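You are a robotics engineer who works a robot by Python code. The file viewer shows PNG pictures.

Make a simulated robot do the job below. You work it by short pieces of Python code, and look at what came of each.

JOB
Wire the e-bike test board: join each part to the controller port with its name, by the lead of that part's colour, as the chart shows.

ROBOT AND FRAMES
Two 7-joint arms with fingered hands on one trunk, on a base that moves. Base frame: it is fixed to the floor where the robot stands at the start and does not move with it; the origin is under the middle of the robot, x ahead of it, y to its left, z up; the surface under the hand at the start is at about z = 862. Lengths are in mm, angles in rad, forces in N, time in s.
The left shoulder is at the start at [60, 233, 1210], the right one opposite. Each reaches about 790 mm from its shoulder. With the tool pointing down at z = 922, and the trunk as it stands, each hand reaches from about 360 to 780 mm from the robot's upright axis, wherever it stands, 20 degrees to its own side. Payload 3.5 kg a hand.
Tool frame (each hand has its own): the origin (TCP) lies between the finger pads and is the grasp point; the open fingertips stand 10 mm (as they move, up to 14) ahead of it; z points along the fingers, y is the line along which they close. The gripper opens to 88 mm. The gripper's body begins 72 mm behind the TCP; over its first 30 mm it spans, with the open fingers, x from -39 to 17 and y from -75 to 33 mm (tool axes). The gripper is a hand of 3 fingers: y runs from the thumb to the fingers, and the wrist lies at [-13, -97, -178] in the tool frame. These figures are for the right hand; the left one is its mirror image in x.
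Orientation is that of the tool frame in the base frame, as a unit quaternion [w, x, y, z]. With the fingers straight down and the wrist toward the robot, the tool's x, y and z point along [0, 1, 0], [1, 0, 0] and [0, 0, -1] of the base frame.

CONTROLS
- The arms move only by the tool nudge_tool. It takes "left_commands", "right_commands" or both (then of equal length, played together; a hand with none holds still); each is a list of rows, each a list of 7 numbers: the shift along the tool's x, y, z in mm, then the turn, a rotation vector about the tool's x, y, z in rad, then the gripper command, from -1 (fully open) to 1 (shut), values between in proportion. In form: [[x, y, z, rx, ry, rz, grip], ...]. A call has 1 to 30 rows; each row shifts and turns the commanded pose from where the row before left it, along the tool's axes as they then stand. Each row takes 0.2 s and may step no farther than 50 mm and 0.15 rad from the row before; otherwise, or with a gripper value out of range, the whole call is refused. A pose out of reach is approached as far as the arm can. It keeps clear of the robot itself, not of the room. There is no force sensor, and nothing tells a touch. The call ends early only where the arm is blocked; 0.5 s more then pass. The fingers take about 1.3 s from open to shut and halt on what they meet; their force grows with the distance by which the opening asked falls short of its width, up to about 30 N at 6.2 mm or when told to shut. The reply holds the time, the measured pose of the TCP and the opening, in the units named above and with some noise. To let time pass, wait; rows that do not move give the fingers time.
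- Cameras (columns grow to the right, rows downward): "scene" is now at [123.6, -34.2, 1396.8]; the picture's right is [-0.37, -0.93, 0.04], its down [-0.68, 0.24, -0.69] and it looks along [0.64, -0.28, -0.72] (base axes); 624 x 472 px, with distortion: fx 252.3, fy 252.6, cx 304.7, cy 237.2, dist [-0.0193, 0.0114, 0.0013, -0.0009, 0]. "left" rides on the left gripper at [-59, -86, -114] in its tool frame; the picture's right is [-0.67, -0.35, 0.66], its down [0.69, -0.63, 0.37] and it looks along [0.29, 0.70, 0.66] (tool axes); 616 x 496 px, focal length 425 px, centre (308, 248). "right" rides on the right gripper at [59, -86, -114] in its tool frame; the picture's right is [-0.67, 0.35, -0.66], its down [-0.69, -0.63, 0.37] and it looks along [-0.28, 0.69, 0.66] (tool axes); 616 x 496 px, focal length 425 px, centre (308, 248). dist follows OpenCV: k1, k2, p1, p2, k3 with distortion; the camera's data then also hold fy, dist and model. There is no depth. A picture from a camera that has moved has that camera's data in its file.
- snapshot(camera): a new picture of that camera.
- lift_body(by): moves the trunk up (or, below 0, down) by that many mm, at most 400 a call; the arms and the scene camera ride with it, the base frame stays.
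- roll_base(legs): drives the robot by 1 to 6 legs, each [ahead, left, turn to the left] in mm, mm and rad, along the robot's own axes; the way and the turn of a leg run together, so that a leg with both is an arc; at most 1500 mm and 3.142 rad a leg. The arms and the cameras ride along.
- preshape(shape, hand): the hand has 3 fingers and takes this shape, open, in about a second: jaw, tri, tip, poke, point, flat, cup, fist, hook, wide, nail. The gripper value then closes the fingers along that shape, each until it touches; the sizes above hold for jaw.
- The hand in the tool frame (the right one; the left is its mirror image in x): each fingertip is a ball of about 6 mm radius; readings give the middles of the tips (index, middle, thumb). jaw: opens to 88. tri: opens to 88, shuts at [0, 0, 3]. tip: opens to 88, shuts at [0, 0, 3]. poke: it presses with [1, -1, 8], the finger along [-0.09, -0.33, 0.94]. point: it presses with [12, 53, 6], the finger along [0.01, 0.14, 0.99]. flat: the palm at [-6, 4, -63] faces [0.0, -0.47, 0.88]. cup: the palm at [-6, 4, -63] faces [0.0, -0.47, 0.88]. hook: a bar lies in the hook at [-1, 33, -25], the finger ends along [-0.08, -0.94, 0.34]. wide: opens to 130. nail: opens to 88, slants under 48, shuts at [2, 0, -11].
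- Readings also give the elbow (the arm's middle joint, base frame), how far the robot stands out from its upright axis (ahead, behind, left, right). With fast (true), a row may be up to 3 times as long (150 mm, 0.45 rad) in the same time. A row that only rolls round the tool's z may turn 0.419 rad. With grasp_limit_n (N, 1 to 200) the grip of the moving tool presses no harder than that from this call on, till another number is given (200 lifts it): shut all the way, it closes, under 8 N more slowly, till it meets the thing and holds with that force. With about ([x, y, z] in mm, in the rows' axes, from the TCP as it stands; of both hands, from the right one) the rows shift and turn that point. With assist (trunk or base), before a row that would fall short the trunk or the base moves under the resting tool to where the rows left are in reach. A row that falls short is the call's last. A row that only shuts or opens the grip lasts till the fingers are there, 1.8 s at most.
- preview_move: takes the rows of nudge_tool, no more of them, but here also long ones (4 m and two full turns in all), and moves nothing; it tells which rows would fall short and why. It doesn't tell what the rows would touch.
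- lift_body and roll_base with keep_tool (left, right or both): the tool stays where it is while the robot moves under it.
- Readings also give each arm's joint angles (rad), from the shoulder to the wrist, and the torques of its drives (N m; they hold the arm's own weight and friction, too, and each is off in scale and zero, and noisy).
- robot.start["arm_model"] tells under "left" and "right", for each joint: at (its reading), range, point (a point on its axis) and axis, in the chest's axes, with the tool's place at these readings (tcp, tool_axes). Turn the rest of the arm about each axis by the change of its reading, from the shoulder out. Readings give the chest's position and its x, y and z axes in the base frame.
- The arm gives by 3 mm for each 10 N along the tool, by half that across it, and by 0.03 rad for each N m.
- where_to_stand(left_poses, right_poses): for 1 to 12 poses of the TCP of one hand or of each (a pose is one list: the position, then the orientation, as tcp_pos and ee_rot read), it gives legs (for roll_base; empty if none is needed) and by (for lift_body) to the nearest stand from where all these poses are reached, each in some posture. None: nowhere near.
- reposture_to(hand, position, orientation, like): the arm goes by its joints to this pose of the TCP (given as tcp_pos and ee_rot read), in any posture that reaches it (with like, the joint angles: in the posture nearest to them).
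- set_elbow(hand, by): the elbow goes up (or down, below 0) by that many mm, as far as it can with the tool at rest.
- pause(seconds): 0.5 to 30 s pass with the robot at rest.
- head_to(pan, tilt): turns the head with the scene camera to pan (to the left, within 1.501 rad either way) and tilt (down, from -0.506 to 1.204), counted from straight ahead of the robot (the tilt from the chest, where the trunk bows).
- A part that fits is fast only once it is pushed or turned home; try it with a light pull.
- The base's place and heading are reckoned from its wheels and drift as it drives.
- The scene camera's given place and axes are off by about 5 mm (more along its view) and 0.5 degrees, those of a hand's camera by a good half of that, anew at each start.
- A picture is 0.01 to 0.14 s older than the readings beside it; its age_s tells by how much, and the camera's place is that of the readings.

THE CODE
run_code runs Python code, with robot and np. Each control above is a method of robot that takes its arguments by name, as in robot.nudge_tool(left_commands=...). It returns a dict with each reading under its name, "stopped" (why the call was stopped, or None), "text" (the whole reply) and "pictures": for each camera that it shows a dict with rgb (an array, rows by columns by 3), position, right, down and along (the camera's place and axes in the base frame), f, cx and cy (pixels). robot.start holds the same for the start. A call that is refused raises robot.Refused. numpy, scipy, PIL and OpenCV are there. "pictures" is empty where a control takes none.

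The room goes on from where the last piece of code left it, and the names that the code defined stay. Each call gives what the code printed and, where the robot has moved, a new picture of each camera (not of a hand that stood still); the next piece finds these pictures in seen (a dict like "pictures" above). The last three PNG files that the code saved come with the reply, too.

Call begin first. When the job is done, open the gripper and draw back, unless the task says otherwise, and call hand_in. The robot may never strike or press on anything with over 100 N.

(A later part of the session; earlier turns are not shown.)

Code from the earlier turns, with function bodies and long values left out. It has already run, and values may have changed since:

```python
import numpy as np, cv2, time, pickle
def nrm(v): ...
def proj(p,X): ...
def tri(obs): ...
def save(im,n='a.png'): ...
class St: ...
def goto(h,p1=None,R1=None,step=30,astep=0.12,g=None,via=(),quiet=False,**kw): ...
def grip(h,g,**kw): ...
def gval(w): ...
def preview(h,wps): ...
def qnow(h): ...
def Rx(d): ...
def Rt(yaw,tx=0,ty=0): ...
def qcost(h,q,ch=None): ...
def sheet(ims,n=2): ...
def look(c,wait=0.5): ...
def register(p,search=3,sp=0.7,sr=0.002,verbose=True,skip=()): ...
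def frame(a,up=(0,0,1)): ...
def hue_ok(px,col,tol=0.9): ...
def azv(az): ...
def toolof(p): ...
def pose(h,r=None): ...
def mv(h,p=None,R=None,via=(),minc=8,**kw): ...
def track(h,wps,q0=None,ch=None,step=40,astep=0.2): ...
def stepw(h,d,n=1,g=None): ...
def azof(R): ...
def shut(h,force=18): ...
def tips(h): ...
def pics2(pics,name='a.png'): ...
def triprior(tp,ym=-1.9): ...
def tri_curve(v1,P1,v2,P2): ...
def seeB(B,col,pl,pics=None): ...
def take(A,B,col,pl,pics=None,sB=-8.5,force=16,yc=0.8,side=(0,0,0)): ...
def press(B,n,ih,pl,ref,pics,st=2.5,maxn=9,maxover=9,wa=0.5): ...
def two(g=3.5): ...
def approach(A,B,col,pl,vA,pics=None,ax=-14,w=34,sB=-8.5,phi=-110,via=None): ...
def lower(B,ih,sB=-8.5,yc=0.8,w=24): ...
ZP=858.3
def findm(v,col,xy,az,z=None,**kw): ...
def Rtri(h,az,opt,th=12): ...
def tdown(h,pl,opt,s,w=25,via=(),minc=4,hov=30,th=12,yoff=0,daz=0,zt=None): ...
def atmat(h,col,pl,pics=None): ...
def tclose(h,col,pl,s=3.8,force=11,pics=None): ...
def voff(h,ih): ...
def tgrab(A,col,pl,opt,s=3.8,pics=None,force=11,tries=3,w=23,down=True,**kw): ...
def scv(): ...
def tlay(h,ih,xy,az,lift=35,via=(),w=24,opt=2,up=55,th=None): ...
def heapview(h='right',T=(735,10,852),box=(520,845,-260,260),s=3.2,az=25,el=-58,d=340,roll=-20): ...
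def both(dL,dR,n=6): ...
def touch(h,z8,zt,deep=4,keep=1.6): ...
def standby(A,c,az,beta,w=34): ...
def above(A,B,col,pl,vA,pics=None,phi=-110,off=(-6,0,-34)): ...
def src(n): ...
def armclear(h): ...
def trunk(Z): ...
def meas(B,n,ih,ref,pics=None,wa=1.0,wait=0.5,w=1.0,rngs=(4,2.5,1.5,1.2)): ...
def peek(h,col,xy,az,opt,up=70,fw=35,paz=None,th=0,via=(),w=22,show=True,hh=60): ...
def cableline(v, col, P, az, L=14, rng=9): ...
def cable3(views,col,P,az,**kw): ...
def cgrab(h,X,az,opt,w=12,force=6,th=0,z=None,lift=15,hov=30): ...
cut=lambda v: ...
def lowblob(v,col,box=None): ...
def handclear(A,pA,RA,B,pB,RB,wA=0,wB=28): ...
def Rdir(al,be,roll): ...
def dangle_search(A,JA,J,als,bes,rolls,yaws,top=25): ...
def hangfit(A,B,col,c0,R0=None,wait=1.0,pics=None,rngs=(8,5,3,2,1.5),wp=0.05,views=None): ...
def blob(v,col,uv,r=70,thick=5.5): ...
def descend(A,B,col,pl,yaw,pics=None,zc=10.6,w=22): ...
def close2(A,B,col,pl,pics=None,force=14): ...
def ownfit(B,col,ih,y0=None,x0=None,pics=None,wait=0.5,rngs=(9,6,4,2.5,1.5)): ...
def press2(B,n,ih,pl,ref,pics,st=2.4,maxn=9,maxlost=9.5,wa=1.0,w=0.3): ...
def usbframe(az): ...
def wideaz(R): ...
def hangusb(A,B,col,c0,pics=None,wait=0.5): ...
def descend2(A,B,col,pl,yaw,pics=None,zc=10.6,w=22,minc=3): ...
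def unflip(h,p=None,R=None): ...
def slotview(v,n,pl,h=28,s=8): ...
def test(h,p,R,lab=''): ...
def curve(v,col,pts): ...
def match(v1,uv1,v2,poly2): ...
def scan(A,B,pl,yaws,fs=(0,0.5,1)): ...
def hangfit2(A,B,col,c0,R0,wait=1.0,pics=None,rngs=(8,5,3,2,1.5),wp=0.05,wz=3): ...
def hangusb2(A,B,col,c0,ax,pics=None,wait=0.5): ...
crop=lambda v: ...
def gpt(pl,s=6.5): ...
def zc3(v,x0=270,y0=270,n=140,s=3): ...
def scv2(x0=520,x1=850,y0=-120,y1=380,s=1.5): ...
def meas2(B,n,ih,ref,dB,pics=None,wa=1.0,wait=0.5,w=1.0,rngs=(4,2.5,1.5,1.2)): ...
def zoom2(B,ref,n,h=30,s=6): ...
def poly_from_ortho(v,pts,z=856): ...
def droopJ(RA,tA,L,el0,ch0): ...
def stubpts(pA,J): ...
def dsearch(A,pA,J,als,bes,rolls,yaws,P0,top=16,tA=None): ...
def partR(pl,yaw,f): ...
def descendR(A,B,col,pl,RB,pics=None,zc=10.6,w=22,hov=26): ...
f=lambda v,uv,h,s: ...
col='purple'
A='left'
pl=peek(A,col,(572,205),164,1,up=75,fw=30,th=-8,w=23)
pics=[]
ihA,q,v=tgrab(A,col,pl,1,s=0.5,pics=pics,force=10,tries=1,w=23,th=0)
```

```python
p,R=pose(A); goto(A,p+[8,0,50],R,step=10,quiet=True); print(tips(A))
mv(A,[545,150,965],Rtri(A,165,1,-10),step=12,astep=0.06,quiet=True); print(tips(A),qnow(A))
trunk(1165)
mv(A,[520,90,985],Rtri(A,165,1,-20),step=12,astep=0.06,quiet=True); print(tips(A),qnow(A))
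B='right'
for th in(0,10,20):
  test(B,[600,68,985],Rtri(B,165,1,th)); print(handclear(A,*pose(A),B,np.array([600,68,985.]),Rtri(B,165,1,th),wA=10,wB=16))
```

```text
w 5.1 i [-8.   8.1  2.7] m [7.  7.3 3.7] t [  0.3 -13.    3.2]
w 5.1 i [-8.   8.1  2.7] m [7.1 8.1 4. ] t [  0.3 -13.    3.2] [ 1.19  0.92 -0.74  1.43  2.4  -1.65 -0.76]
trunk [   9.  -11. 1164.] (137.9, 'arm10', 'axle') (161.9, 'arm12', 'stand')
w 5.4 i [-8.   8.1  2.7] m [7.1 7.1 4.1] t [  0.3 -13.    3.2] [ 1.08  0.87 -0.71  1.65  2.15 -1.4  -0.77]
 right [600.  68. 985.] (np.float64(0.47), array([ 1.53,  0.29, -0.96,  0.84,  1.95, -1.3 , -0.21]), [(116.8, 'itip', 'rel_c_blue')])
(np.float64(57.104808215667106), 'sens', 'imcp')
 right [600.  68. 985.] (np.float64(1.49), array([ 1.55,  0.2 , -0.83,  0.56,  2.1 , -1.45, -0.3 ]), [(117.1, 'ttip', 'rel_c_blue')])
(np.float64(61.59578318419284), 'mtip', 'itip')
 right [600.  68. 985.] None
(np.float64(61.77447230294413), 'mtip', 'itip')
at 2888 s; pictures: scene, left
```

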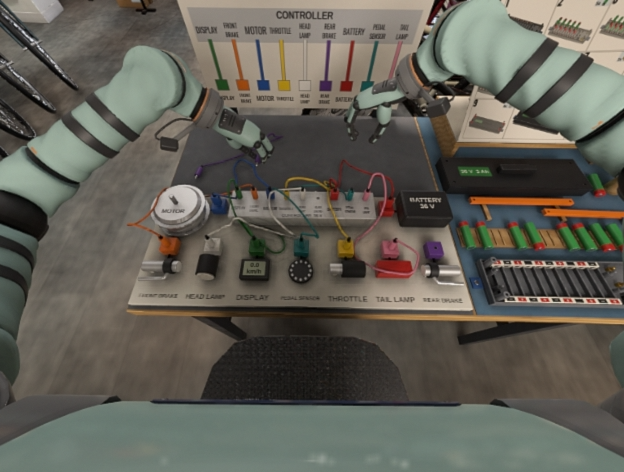

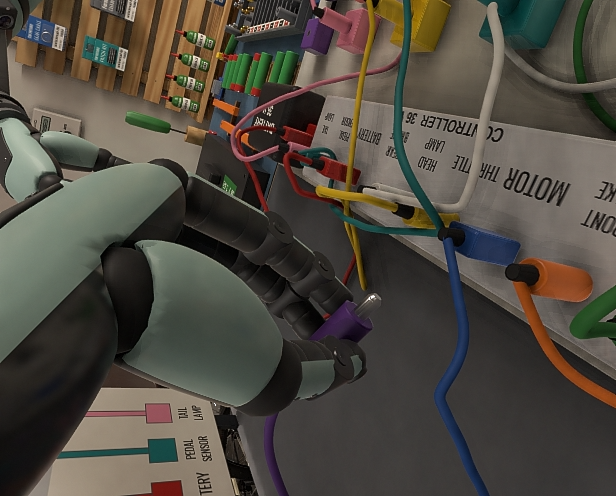

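```python
mv(A,[510,55,985],Rtri(A,165,1,-20),step=12,astep=0.06,quiet=True); print(tips(A),qnow(A))
grip(B,gval(20)); mv(B,[615,15,1025],Rtri(B,175,1,0),quiet=True); print(qnow(B))
vB=register(look(B,0.6),verbose=False); vA=register(look(A,0),verbose=False)
tA=toolof(vA); Jp=tA[0]+tA[1]@(ihA[0]-ihA[1][:,2]*22); print('joint',Jp,proj(vB,Jp))
save(sheet([np.clip(v['rgb']*1.5,0,255).astype(np.uint8) for v in(vB,vA)]),'a.png')
```

```text
w 5.4 i [-8.   8.1  2.7] m [7.1 7.1 4.1] t [  0.3 -13.    3.2] [ 1.11  0.81 -0.75  1.69  2.06 -1.35 -0.69]
[ 1.6   0.38 -0.94  0.73  2.24 -1.53 -0.43]
joint [535.77  51.55 986.64] [123.45 177.33]
at 2893 s; pictures: scene, right, left, a.png
```

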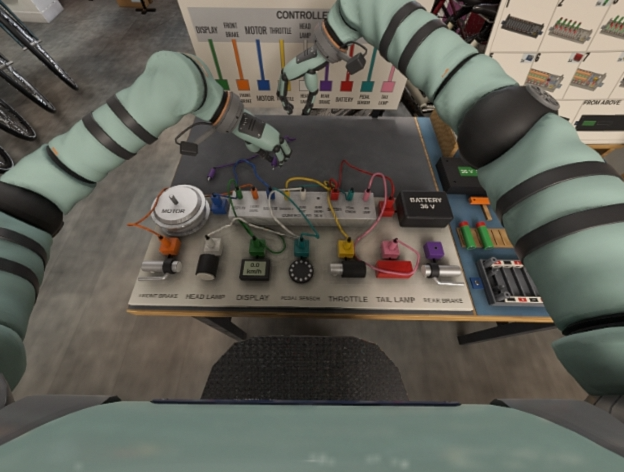

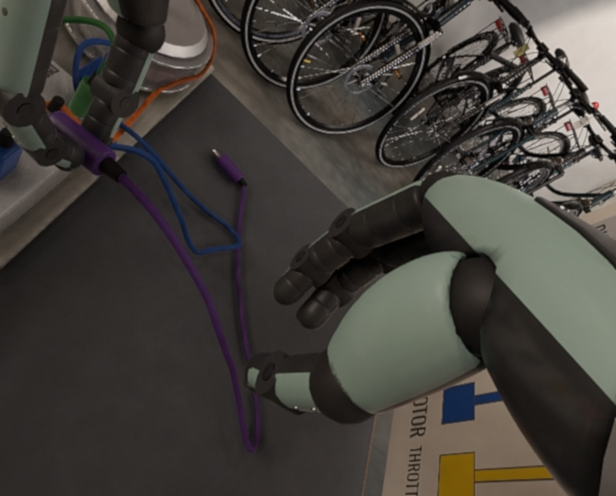

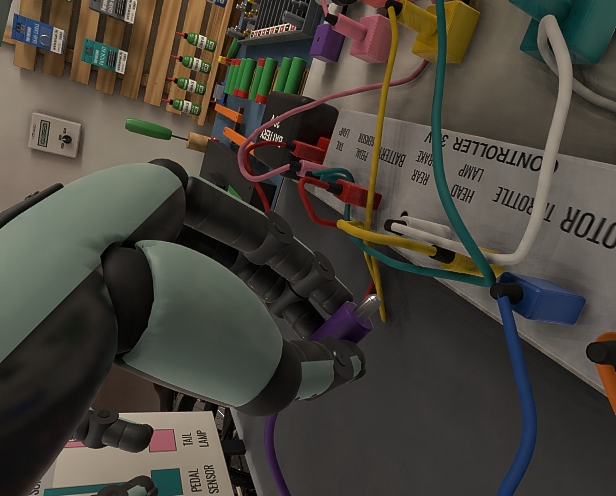

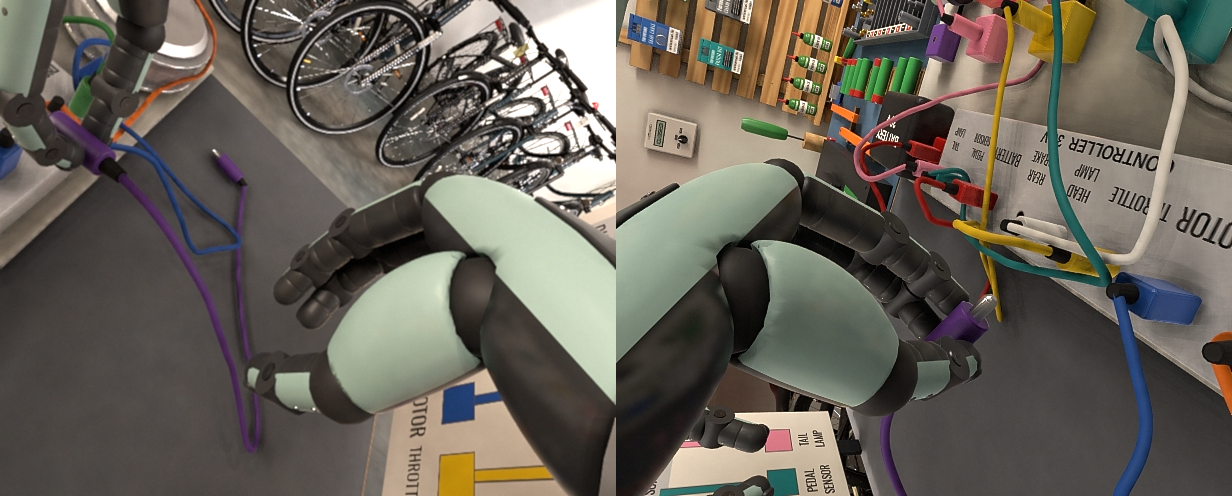

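```python
poly=[(123,177),(138,192),(152,209),(176,243),(196,278),(212,311),(225,345),(236,385),(245,425)]
prev=Jp
for uv in[(272.5,420),(269.5,438),(272,460),(278,480),(284,494)]:
    r,X,q=match(vA,uv,vB,poly); print(uv,round(r,1),X.round(1),q.round(),'from joint %.0f'%np.linalg.norm(X-Jp),nrm(X-prev).round(2)); prev=X
```

```text
(272.5, 420) 0.0 [560.3  45.5 985.9] [163. 224.] from joint 25 [ 0.97 -0.24 -0.03]
(269.5, 438) 0.1 [571.5  43.3 983.1] [178. 246.] from joint 37 [ 0.95 -0.19 -0.24]
(272, 460) 0.3 [585.8  40.9 976.7] [194. 274.] from joint 52 [ 0.9  -0.15 -0.4 ]
(278, 480) 0.0 [600.6  38.5 968.4] [208. 303.] from joint 69 [ 0.86 -0.14 -0.48]
(284, 494) 0.1 [611.9  36.7 961.1] [217. 323.] from joint 82 [ 0.83 -0.13 -0.54]
at 2893 s; pictures: none, as the robot has not moved
```

```python
X=np.array([595.5,39.3,971.3])
for th in(10,15,20,25):
  for rx in(0,10):
    R=Rtri(B,171,1,th)@Rx(rx); test(B,X-R@[0,-0.5,2.8],R,'%d %d'%(th,rx))
```

```text
10 0 right [596.  40. 974.] (np.float64(1.28), array([ 1.51,  0.25, -0.83,  0.6 ,  2.18, -1.54, -0.4 ]), [(108.8, 'itip', 'rel_c_yellow')])
10 10 right [596.  40. 974.] None
15 0 right [596.  39. 974.] (np.float64(3.28), array([ 1.59,  0.14, -0.72,  0.28,  2.23, -1.65, -0.49]), [(109.3, 'itip', 'rel_c_yellow')])
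15 10 right [596.  40. 974.] None
20 0 right [596.  39. 974.] None
20 10 right [597.  40. 974.] None
25 0 right [597.  39. 974.] None
25 10 right [597.  40. 974.] None
at 2893 s; pictures: none, as the robot has not moved
```

```python
mv(A,[490,0,990],Rtri(A,165,1,-34),step=10,astep=0.05,quiet=True); print(tips(A),qnow(A))
mv(B,[595,-35,1030],Rtri(B,178,1,5),quiet=True); print(qnow(B))
vB=register(look(B,0.6),verbose=False); vA=register(look(A,0),verbose=False)
tA=toolof(vA); Jp=tA[0]+tA[1]@(ihA[0]-ihA[1][:,2]*22); print('joint',Jp,proj(vB,Jp))
save(sheet([np.clip(v['rgb']*1.5,0,255).astype(np.uint8) for v in(vB,vA)]),'a.png')
```

```text
w 5.4 i [-8.   8.1  2.7] m [7.1 7.1 4.1] t [  0.3 -13.    3.2] [ 1.02  0.73 -0.72  1.88  1.73 -1.15 -0.69]
[ 1.52  0.51 -0.9   0.86  2.36 -1.66 -0.39]
joint [512.75  -4.44 998.4 ] [117.84 184.63]
at 2896 s; pictures: scene, right, left, a.png
```

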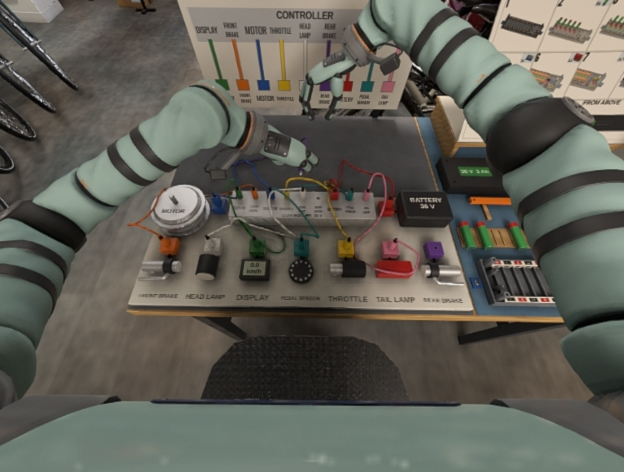

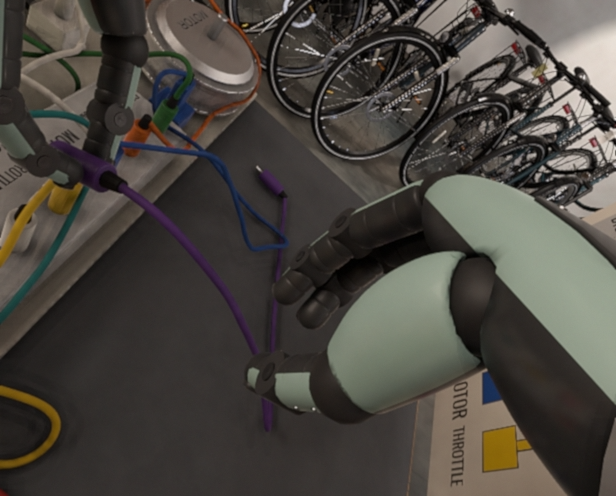

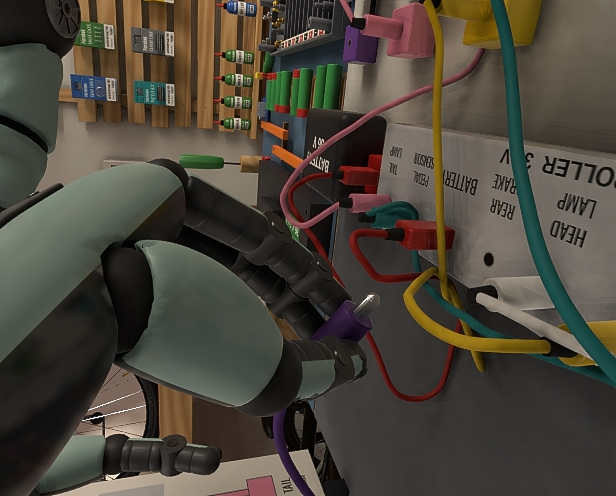

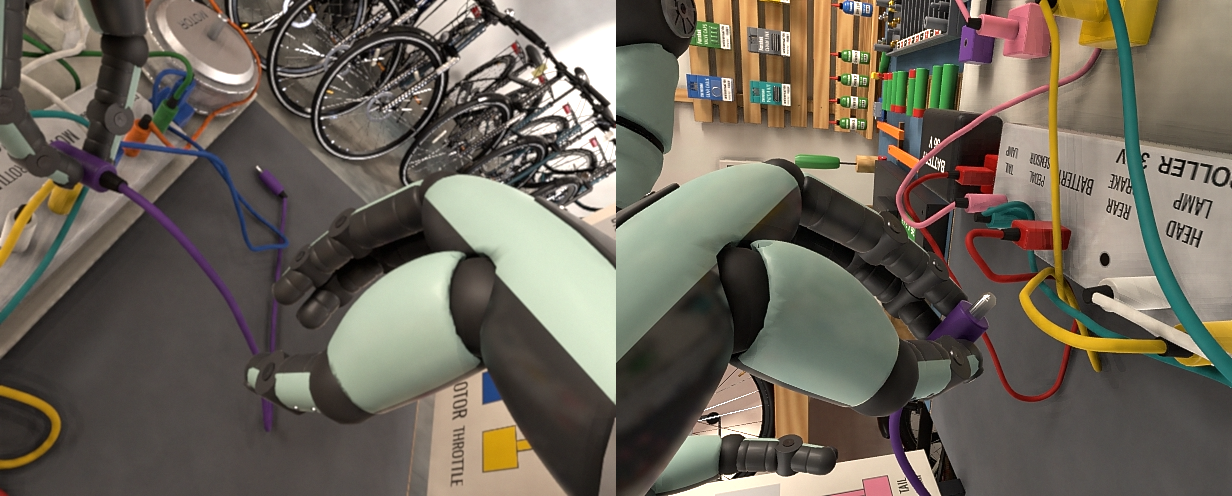

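```python
code='''
def trace(v,col,poly,rng=7,n=40):
    P=np.array(poly,float); s=np.linspace(0,len(P)-1,n); Q=np.c_[np.interp(s,range(len(P)),P[:,0]),np.interp(s,range(len(P)),P[:,1])]; T=np.gradient(Q,axis=0); out=[]
    img=v['rgb'].astype(np.uint8)
    for q,t in zip(Q,T):
        t=nrm(t); nn=np.array([-t[1],t[0]]); u=np.arange(-rng*2,rng*2,0.5); uv=q+u[:,None]*nn
        c=cv2.remap(img,uv[None,:,0].astype(np.float32),uv[None,:,1].astype(np.float32),cv2.INTER_LINEAR)[0]
        m=np.asarray(hue_ok(c.astype(float),col)).astype(int); e=np.diff(np.r_[0,m,0]); runs=[(i,j) for i,j in zip(np.where(e==1)[0],np.where(e==-1)[0]) if 8<j-i<40]
        if runs:
            i,j=min(runs,key=lambda r:abs(u[(r[0]+r[1])//2]))
            if abs(u[(i+j)//2])<rng: out.append(q+nn*(u[i]+u[j-1])/2)
    return np.array(out)
def span(vA,pa,vB,pb,Jp,col,n=8):
    a=trace(vA,col,pa,n=n); b=trace(vB,col,pb); prev=Jp; L=0; out=[]
    for uv in a:
        r,X,q=match(vA,uv,vB,b); L+=np.linalg.norm(X-prev); d=nrm(X-prev); print(uv.round(1),round(r,1),X.round(1),q.round(),'L %.0f'%L,'az %.0f slope %.0f'%(np.degrees(np.arctan2(-d[1],-d[0]))%360,np.degrees(np.arcsin(-d[2])))); prev=X; out.append(np.r_[L,X])
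    return np.array(out)
'''
exec(code); open('lib91.py','w').write(code)
S=span(vA,[(279,418),(279,440),(286,462),(298,482),(307,492)],vB,[(126,189),(155,212),(185,243),(215,280),(238,315),(252,345)],Jp,col)
```

```text
[278. 418.] 0.1 [ 532.9   -7.4 1002.6] [159. 216.] L 21 az 172 slope -12
[277.5 430.6] 0.1 [ 539.7   -8.  1002.1] [172. 228.] L 28 az 174 slope 4
[280.  443.1] 0.1 [ 546.2   -8.1 1000.6] [183. 240.] L 34 az 179 slope 13
[284.2 455.6] 0.1 [553.   -8.  998.4] [194. 252.] L 41 az 181 slope 18
[290.1 467.4] 0.2 [559.6  -7.7 995.5] [204. 264.] L 49 az 183 slope 24
[296.9 478.7] 0.0 [565.6  -7.  992.2] [212. 274.] L 56 az 187 slope 28
[302.  486.1] 0.1 [569.9  -6.6 989.7] [217. 282.] L 60 az 185 slope 30
[306.6 492.3] 0.1 [573.   -5.9 987.6] [221. 287.] L 64 az 192 slope 33
at 2896 s; pictures: none, as the robot has not moved
```

```python
X=np.array([571.5,-6.3,988.6])
for az in(178,188):
 for th in(18,24,30):
  for rx in(-15,0):
    R=Rtri(B,az,1,th)@Rx(rx); p=X-R@[0,-0.5,2.8]; t=track(B,[(p-R[:,2]*30,R),(p,R)]); print(az,th,rx,None if not t else (round(qcost(B,t[-1]),2),t[-1].round(2)))
```

```text
178 18 -15 (np.float64(0.73), array([ 1.29,  0.39, -0.58,  0.82,  2.36, -1.68, -0.39]))
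178 18 0 (np.float64(1.28), array([ 1.47,  0.31, -0.68,  0.61,  2.33, -1.86, -0.31]))
178 24 -15 (np.float64(1.11), array([ 1.31,  0.31, -0.45,  0.67,  2.34, -1.81, -0.32]))
178 24 0 None
178 30 -15 None
178 30 0 None
188 18 -15 None
188 18 0 None
188 24 -15 None
188 24 0 None
188 30 -15 None
188 30 0 None
at 2896 s; pictures: none, as the robot has not moved
```

```python
R=Rtri(B,179,1,21)@Rx(-15); p=X-R@[0,-0.5,2.8]
mv(B,p-R[:,2]*28,R,quiet=True,step=15); grip(B,gval(16)); goto(B,p,R,step=7,quiet=True); e=p-pose(B)[0]; print(e); stepw(B,e*0.7,1)
vB=register(look(B,0.5),verbose=False); vA=register(look(A,0),verbose=False); tb=toolof(vB); print('X in B',tb[1].T@(X-tb[0]),qnow(B))
def mark(v,pts):
    im=np.clip(v['rgb']*1.5,0,255).astype(np.uint8).copy()
    for P_,c in pts: u=proj(v,P_); cv2.circle(im,(int(round(u[0])),int(round(u[1]))),1,c,-1)
    return im
c=tb[0]+tb[1]@np.array([0,-0.5,2.8]); pts=[(c+tb[1][:,0]*t,(0,255,255)) for t in(-12,-6,0,6,12)]
save(sheet([crop(mark(v,pts),proj(v,c),70,4) for v in(vB,vA)]),'a.png')
```

```text
[ 0.18 -1.68  0.81]
X in B [-1.6   1.01  1.85] [ 1.34  0.4  -0.69  0.75  2.5  -1.67 -0.41]
at 2900 s; pictures: scene, right, a.png
```

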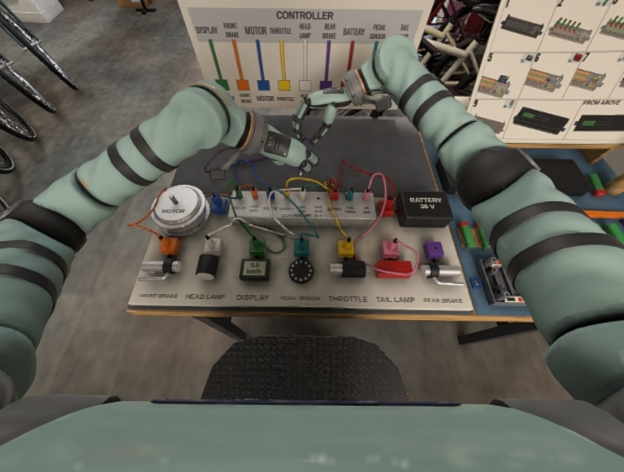

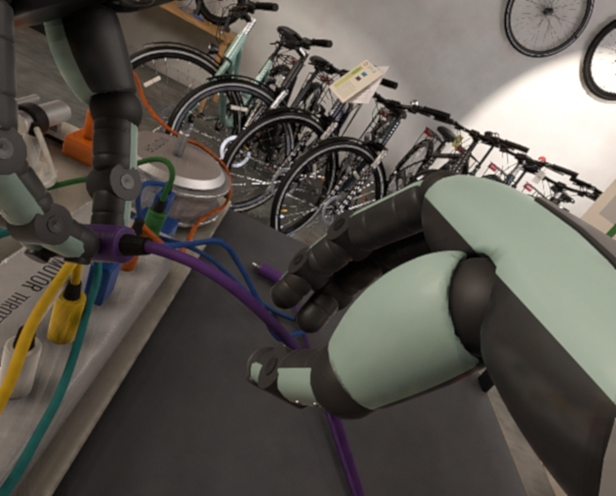

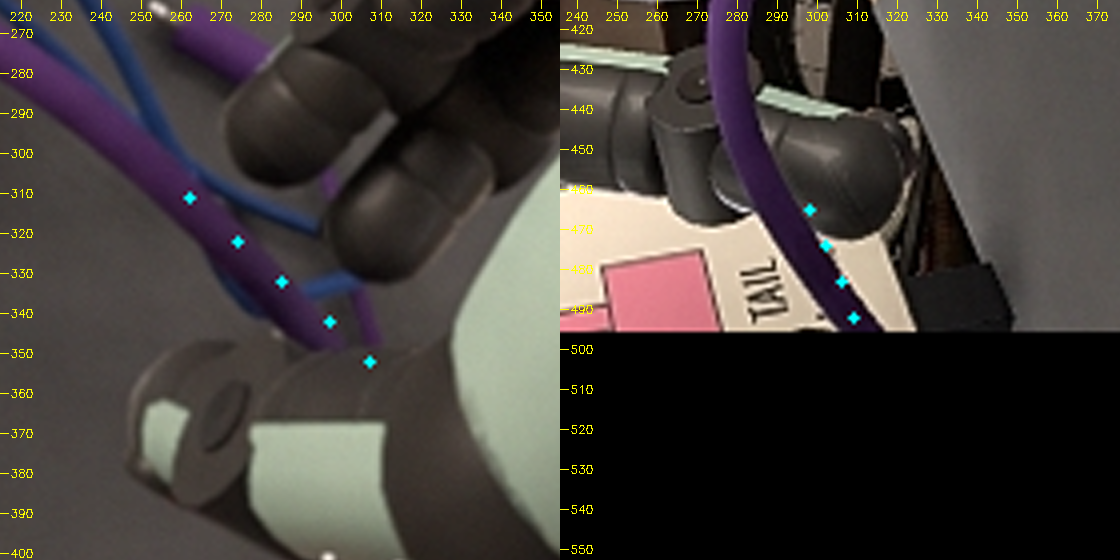

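```python
shut(B,5); print(tips(B)); vB=look(B,0.5); vA=look(A,0)
save(sheet([crop(np.clip(v['rgb']*1.5,0,255).astype(np.uint8),proj(v,c),90,3) for v in(vB,vA)]),'a.png')
```

```text
width 0.0 [[6.8, 2.3, 3.4], [-7.4, 3.9, 6.2], [0.6, -6.2, 3.8]]
w 0.0 i [6.8 2.3 3.4] m [-7.4  3.9  6.2] t [ 0.6 -6.2  3.8]
at 2903 s; pictures: scene, right, a.png
```

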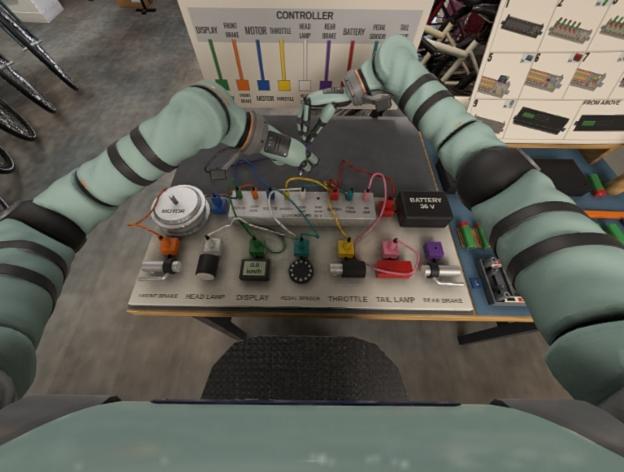

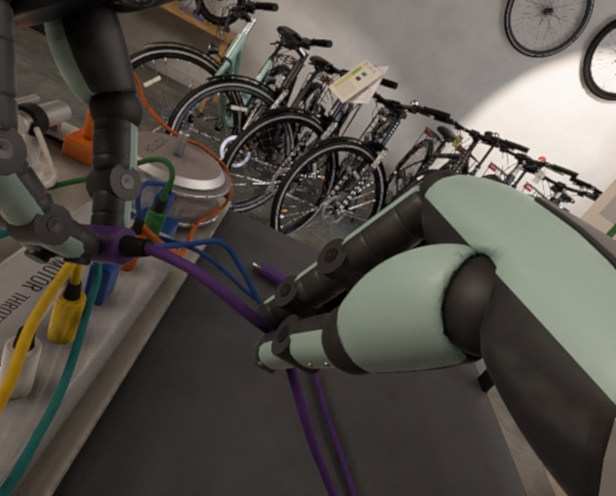

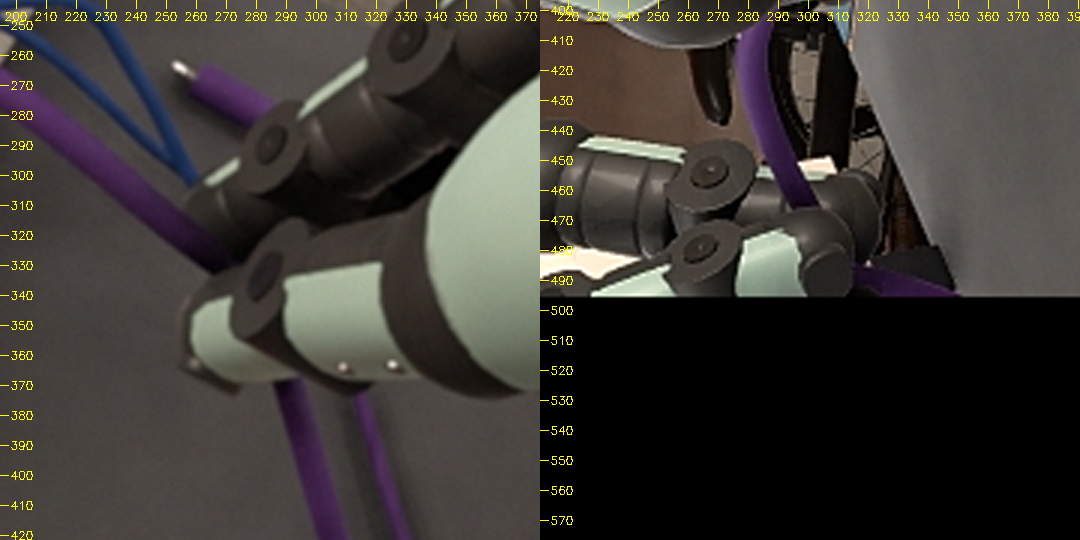

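```python
for k in range(4): stepw(A,[0,0,7],1); stepw(B,[0,0,7],1)
grip(A,gval(28)); p,R=pose(A); goto(A,p-R[:,2]*40,R,step=12,quiet=True); print(tips(B))
A,B='right','left'
mv(B,[430,150,1070],Rt(-30),quiet=True); vA=look(A,0.5)
```

```text
w 0.0 i [7.9 1.9 2.9] m [-7.4  3.9  6.2] t [ 0.6 -6.2  3.8]
at 2915 s; pictures: scene, right, left
```

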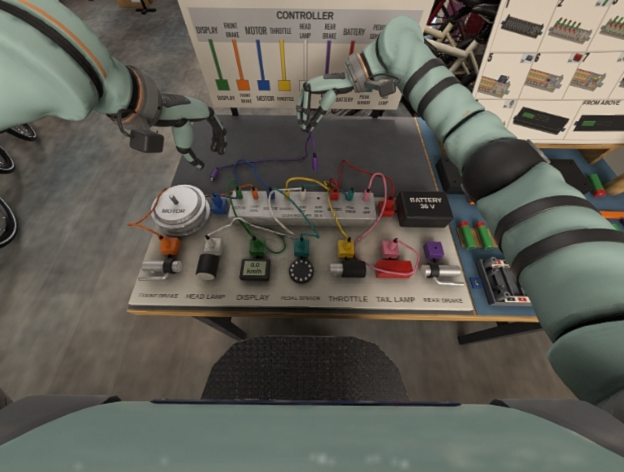

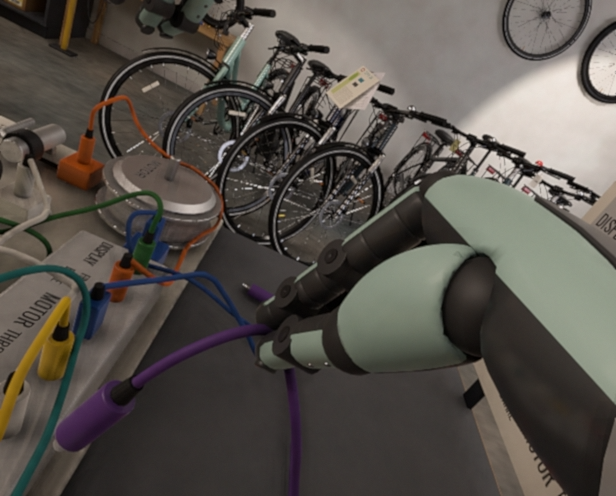

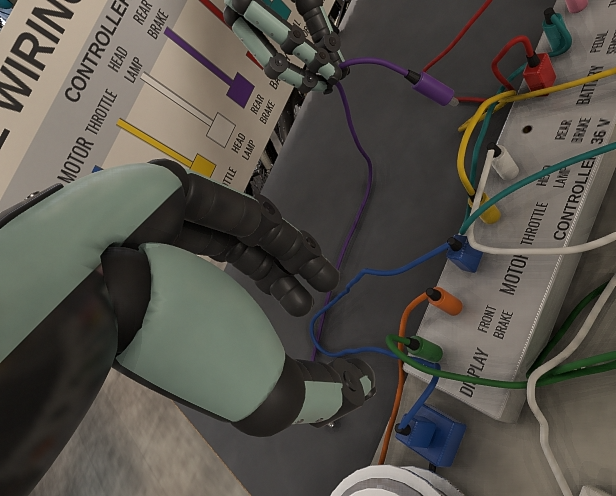

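```python
vA=register(look(A,0.5),verbose=False); vB=register(look(B,0),verbose=False)
J,e=tri([(vA,np.array([135.,384])),(vB,np.array([409.,74]))]); pA=pose(A)[0]; print(J,e,J-pA)
T2,e=tri([(vA,np.array([66.,440])),(vB,np.array([446.,97]))]); print(T2,nrm(T2-J))
trunk(1178)
o=dsearch(A,pA,J,[85,100,115],[40,50,60],[100,118,135],[-30,-15,-3,10],(550,50,1030),top=10)
```

```text
[529.3  -24.62 983.53] [array([ 0.6, -0.2]), array([ 0.3, -0.1])] [-42.71 -19.51 -34.77]
[516.53 -29.24 950.41] [-0.36 -0.13 -0.93]
trunk [   3.   -9. 1178.] (262.9, 'arm10', 'rel_s_orange') (146.3, 'arm8', 'rel_s_red')
tA [ 0.9  -0.44 -0.03] L 58
20.0 115 60 135 -30 14 5.7 0.0 [-3.0, 54.0, -22.0]
20.0 115 50 135 -30 17 5.0 0.0 [-1.0, 57.0, -14.0]
20.0 115 50 118 -15 15 3.5 0.0 [-22.0, 53.0, -12.0]
20.0 115 50 100 10 15 3.9 0.0 [-41.0, 39.0, -14.0]
20.0 115 40 135 -30 22 4.8 0.0 [4.0, 58.0, -7.0]
20.0 115 40 118 -3 24 4.7 0.0 [-22.0, 54.0, -4.0]
20.0 100 50 118 -30 15 3.5 0.0 [-8.0, 57.0, -12.0]
20.0 100 40 135 -30 29 7.9 0.0 [19.0, 55.0, -7.0]
20.0 100 40 118 -15 25 5.3 0.0 [-7.0, 58.0, -4.0]
20.0 85 40 100 -15 20 3.0 0.0 [-20.0, 54.0, -7.0]
at 2917 s; pictures: scene
```

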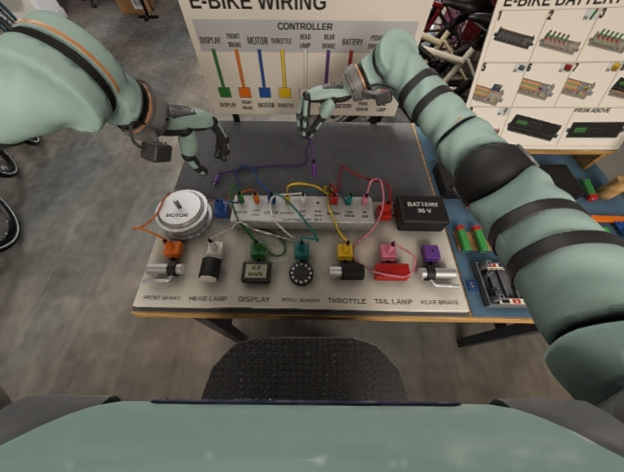

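```python
mv(A,[550,40,1035],Rdir(115,60,135),step=12,astep=0.08,quiet=True); print(tips(A),qnow(A))
grip(B,gval(28)); mv(B,[535,150,1050],Rt(-30),quiet=True); print(qnow(B))
vB=register(look(B,1.0),verbose=False); vA=register(look(A,0),verbose=False)
```

```text
w 0.0 i [7.9 1.9 2.9] m [-7.4  3.9  6.2] t [ 0.6 -6.2  3.8] [ 1.71  0.59 -1.35  1.44  1.79 -1.42  2.14]
[ 1.25  1.07 -0.84  1.85  1.67 -1.46  0.93]
at 2925 s; pictures: scene, right, left
```

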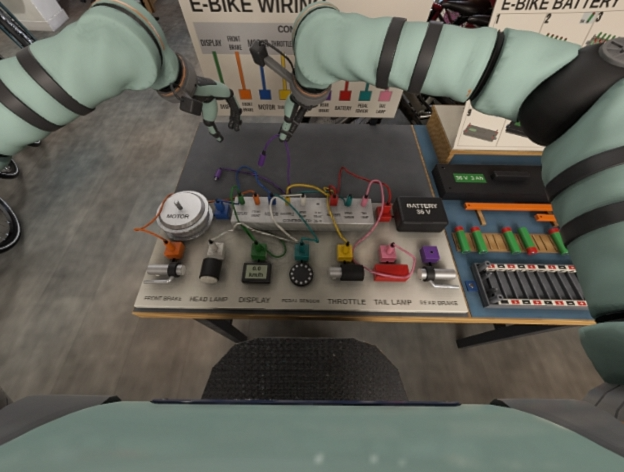

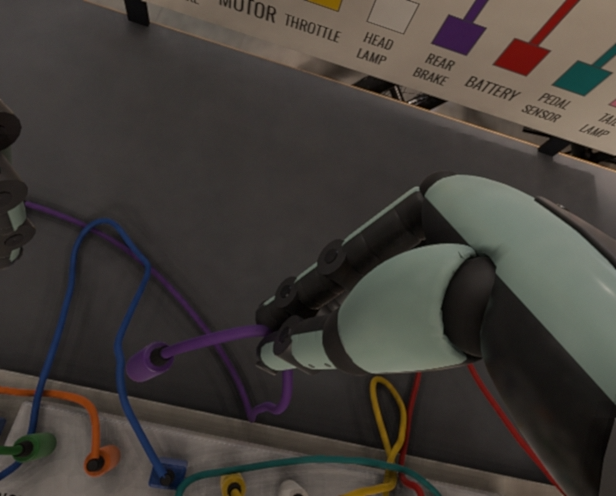

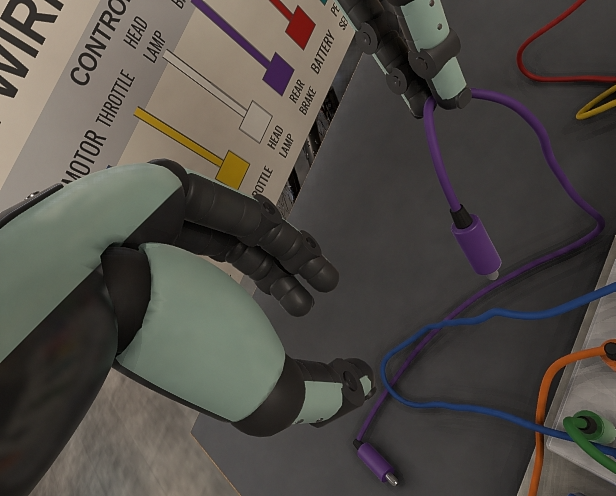

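```python
J,e=tri([(vA,np.array([166.,352])),(vB,np.array([457.,208]))]); pA=pose(A)[0]; print(J,e,J-pA)
T2,e=tri([(vA,np.array([139.,370])),(vB,np.array([489.,268]))]); a=nrm(T2-J); print(T2,a)
pics=[]; ih,pl=hangfit2(A,B,col,J+a*22,frame(a,(1,0,0)),pics=pics,wait=0,wz=5,wp=0.1,rngs=(5,3,2,1.5)); scan(A,B,pl,[-55,-45,-30,-15,0],fs=(0,0.4,0.7,1)); save(sheet(pics),'a.png')
```

```text
[ 533.12   82.24 1011.59] [array([0.4, 0.6]), array([-0.6,  0.3])] [-15.61  42.09 -23.11]
[526.21  95.72 978.01] [-0.19  0.37 -0.91]
   at [529.2  90.4 993. ] [-0.12, 0.32, -0.94] wide 91 in B [-55.2  23.4  61.9] [0.22, -0.27, 0.94] gpt [-56.6  25.1  55.8] sc [61, 72]
-55 [(5, 'ttip', 'ipip'), (1, 'ttip', 'ipip'), (-10, 'cam', 'flange'), (-27, 'cam', 'wrist')]
-45 [(7, 'ttip', 'ipip'), (2, 'cam', 'flange'), (-14, 'cam', 'flange'), (-33, 'cam', 'wrist')]
-30 [(8, 'itip', 'ipip'), (-3, 'cam', 'flange'), (-18, 'cam', 'flange'), (-34, 'cam', 'wrist')]
-15 [(14, 'cam', 'flange'), (-7, 'cam', 'flange'), (-20, 'cam', 'flange'), (-27, 'cam', 'wrist')]
0 [(7, 'cam', 'flange'), (-10, 'cam', 'flange'), (-17, 'cam', 'flange'), (-28, 'wrist', 'wrist')]
at 2925 s; pictures: a.png
```

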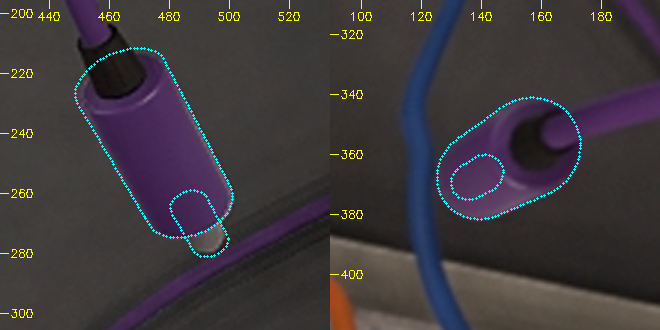

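```python
RB=partR(pl,-38,0.0); mv(B,pl[0]+[-8,28,45],RB,quiet=True,minc=4)
pics=[]; ih,pl=descendR(A,B,col,pl,RB,pics,w=24); pics2(pics); a=ih[1][:,2]; print(ih[0]-a*7.6-[0,0.8,3])
```

```text
hand clearance (np.float64(4.6915120349780715), 'itip', 'ipip')
   at [529.2  90.4 993. ] [-0.12, 0.32, -0.94] wide 91 in B [ 1.4 -1.4 35. ] [0.17, -0.29, 0.94] gpt [ 0.2  0.5 28.9] sc [0, 0]
   at [529.2  90.4 993. ] [-0.12, 0.32, -0.94] wide 91 in B [ 1.  -2.2  9.9] [0.17, -0.29, 0.94] gpt [-0.2 -0.2  3.8] sc [0, 0]
[-0.36 -0.72 -0.24]
at 2932 s; pictures: scene, left, a.png
```

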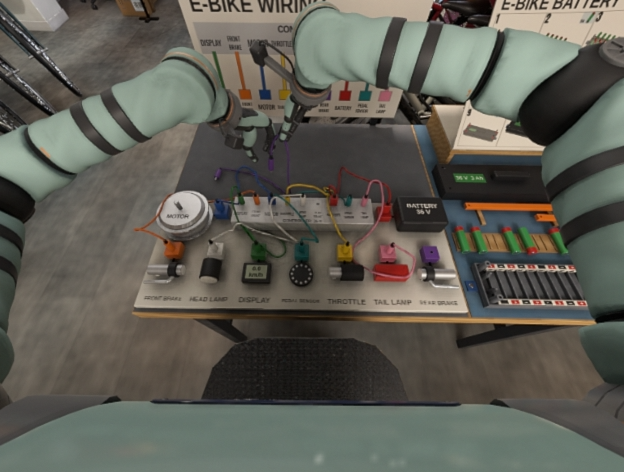

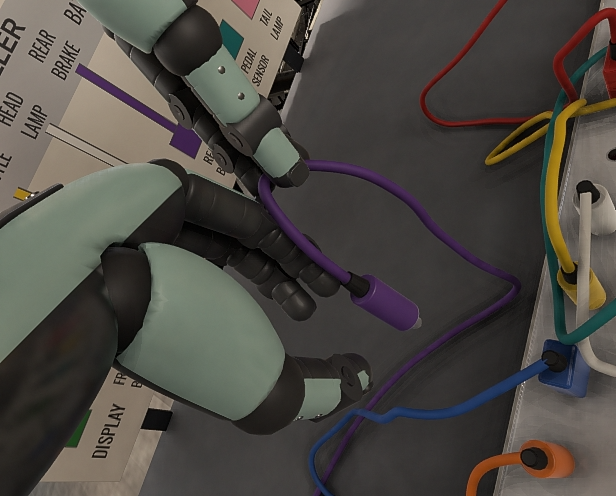

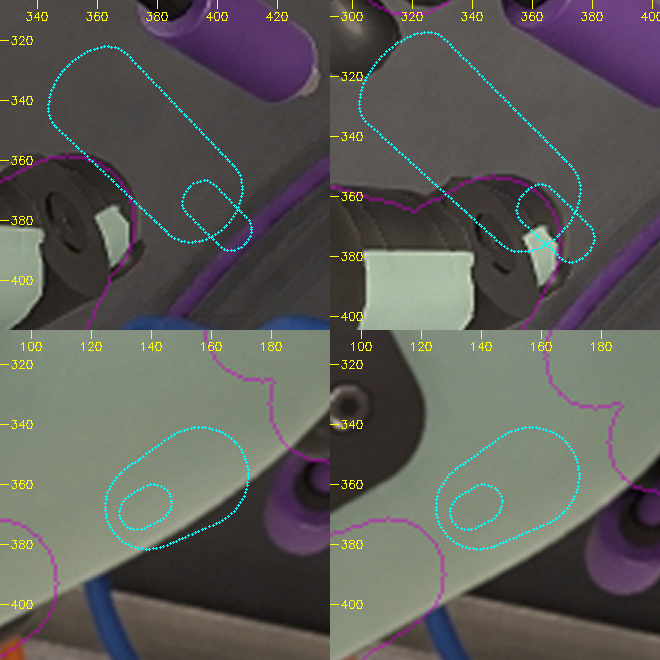

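```python
grip(B,gval(30)); p,R=pose(B); mv(B,p+np.r_[azv(70)[:2]*38,5],Rt(-20),quiet=True,minc=2,step=10); print(tips(A))
vB=register(look(B,1.0),verbose=False); vA=register(look(A,0),verbose=False)
save(sheet([np.clip(v['rgb']*1.4,0,255).astype(np.uint8) for v in(vB,vA)]),'a.png')
```

```text
w 0.0 i [7.9 1.9 2.9] m [-7.4  3.9  6.2] t [-1.5 -7.2  3.8]
at 2935 s; pictures: scene, left, a.png
```

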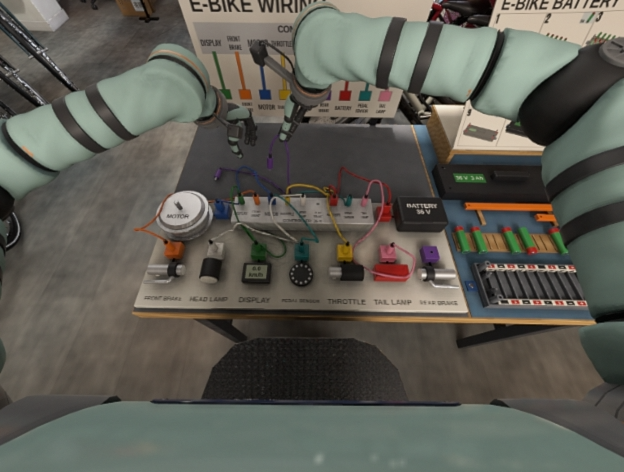

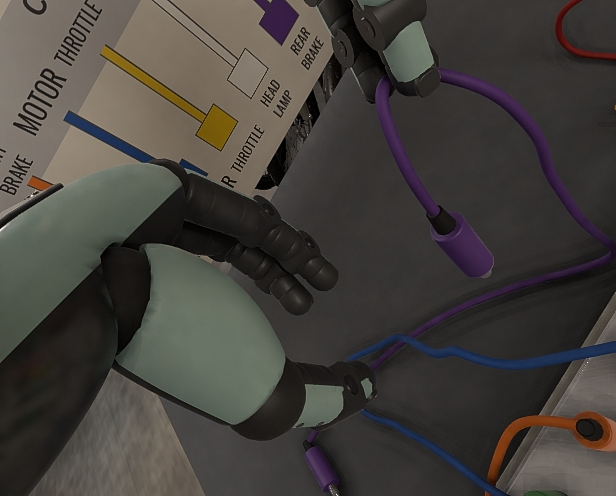

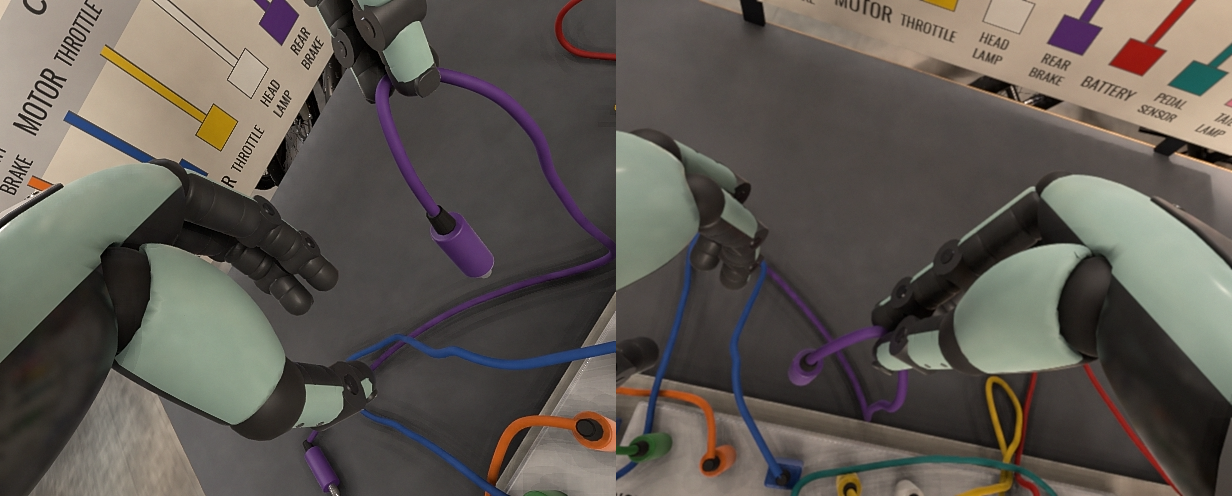

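```python
J,e=tri([(vA,np.array([195.,358])),(vB,np.array([434.,210]))]); pA=pose(A)[0]; print(J,e,J-pA)
T2,e=tri([(vA,np.array([184.,375])),(vB,np.array([479.,264]))]); a=nrm(T2-J); print(T2,a)
pics=[]; ih,pl=hangfit2(A,B,col,J+a*22,frame(a,(1,0,0)),pics=pics,wait=0,wz=5,wp=0.1,rngs=(5,3,2,1.5)); scan(A,B,pl,[-45,-30,-15,0,15],fs=(0,0.4)); save(sheet(pics),'a.png')
o=dsearch(A,pA,J,[85,100,115],[35,45,55],[100,118,135],[-30,-15,-3,10],(550,40,1035),top=10)
```

```text
[ 534.28   71.22 1000.26] [array([0.9, 0.7]), array([-1.2,  0.9])] [-14.94  31.   -35.54]
[528.51  76.31 966.08] [-0.16  0.15 -0.98]
   at [532.4  74.  976.4] [-0.06, 0.1, -0.99] wide 89 in B [-52.1   8.   31.5] [0.07, -0.09, 0.99] gpt [-52.6   8.6  25. ] sc [94, 30]
-45 [(-9, 'ttip', 'ipip'), (-9, 'ttip', 'ipip')]
-30 [(-8, 'itip', 'ipip'), (-11, 'itip', 'ipip')]
-15 [(-2, 'itip', 'ipip'), (-4, 'itip', 'ipip')]
0 [(6, 'itip', 'ipip'), (1, 'cam', 'wrist')]
15 [(4, 'flange', 'cam'), (0, 'cam', 'wrist')]
tA [ 0.62 -0.64  0.47] L 49
20.0 115 35 135 10 16 8.4 0.0 [-19.0, 40.0, -22.0]
20.0 100 35 135 -3 17 8.6 0.0 [-8.0, 44.0, -22.0]
20.0 100 35 118 10 16 8.4 0.0 [-20.0, 39.0, -23.0]
19.9 100 45 135 -3 15 8.9 0.02 [-8.0, 40.0, -28.0]
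19.8 115 45 135 10 14 8.8 0.0 [-18.0, 37.0, -28.0]
16.4 115 55 135 10 10 9.2 0.0 [-16.0, 33.0, -33.0]
15.4 85 35 118 -3 17 8.5 0.76 [-9.0, 43.0, -23.0]
15.0 100 45 118 -3 9 7.8 0.0 [-18.0, 36.0, -29.0]
14.6 115 35 118 10 9 6.7 0.0 [-30.0, 32.0, -23.0]
14.2 115 45 118 10 8 7.1 0.0 [-27.0, 30.0, -29.0]
at 2935 s; pictures: a.png
```

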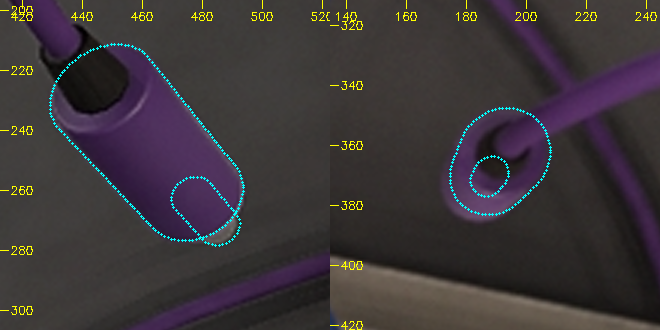

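```python
p,R=pose(B); mv(B,p+[-5,12,10],Rt(-3),quiet=True,minc=2,step=10)
mv(A,[550,40,1035],Rdir(100,45,135),step=12,astep=0.06,quiet=True); print(tips(A),qnow(A))
vB=register(look(B,1.2),verbose=False); vA=register(look(A,0),verbose=False)
Jn=pose(A)[0]+[-8,40,-28]; print(proj(vB,Jn),proj(vA,Jn))
save(sheet([np.clip(v['rgb']*1.4,0,255).astype(np.uint8) for v in(vB,vA)]),'a.png')
```

```text
w 0.0 i [7.9 1.9 2.9] m [-7.4  3.9  6.2] t [-1.5 -7.2  3.8] [ 1.63  0.67 -1.31  1.55  1.72 -1.26  2.43]
[463.59 214.86] [201.12 367.21]
at 2940 s; pictures: scene, right, left, a.png
```

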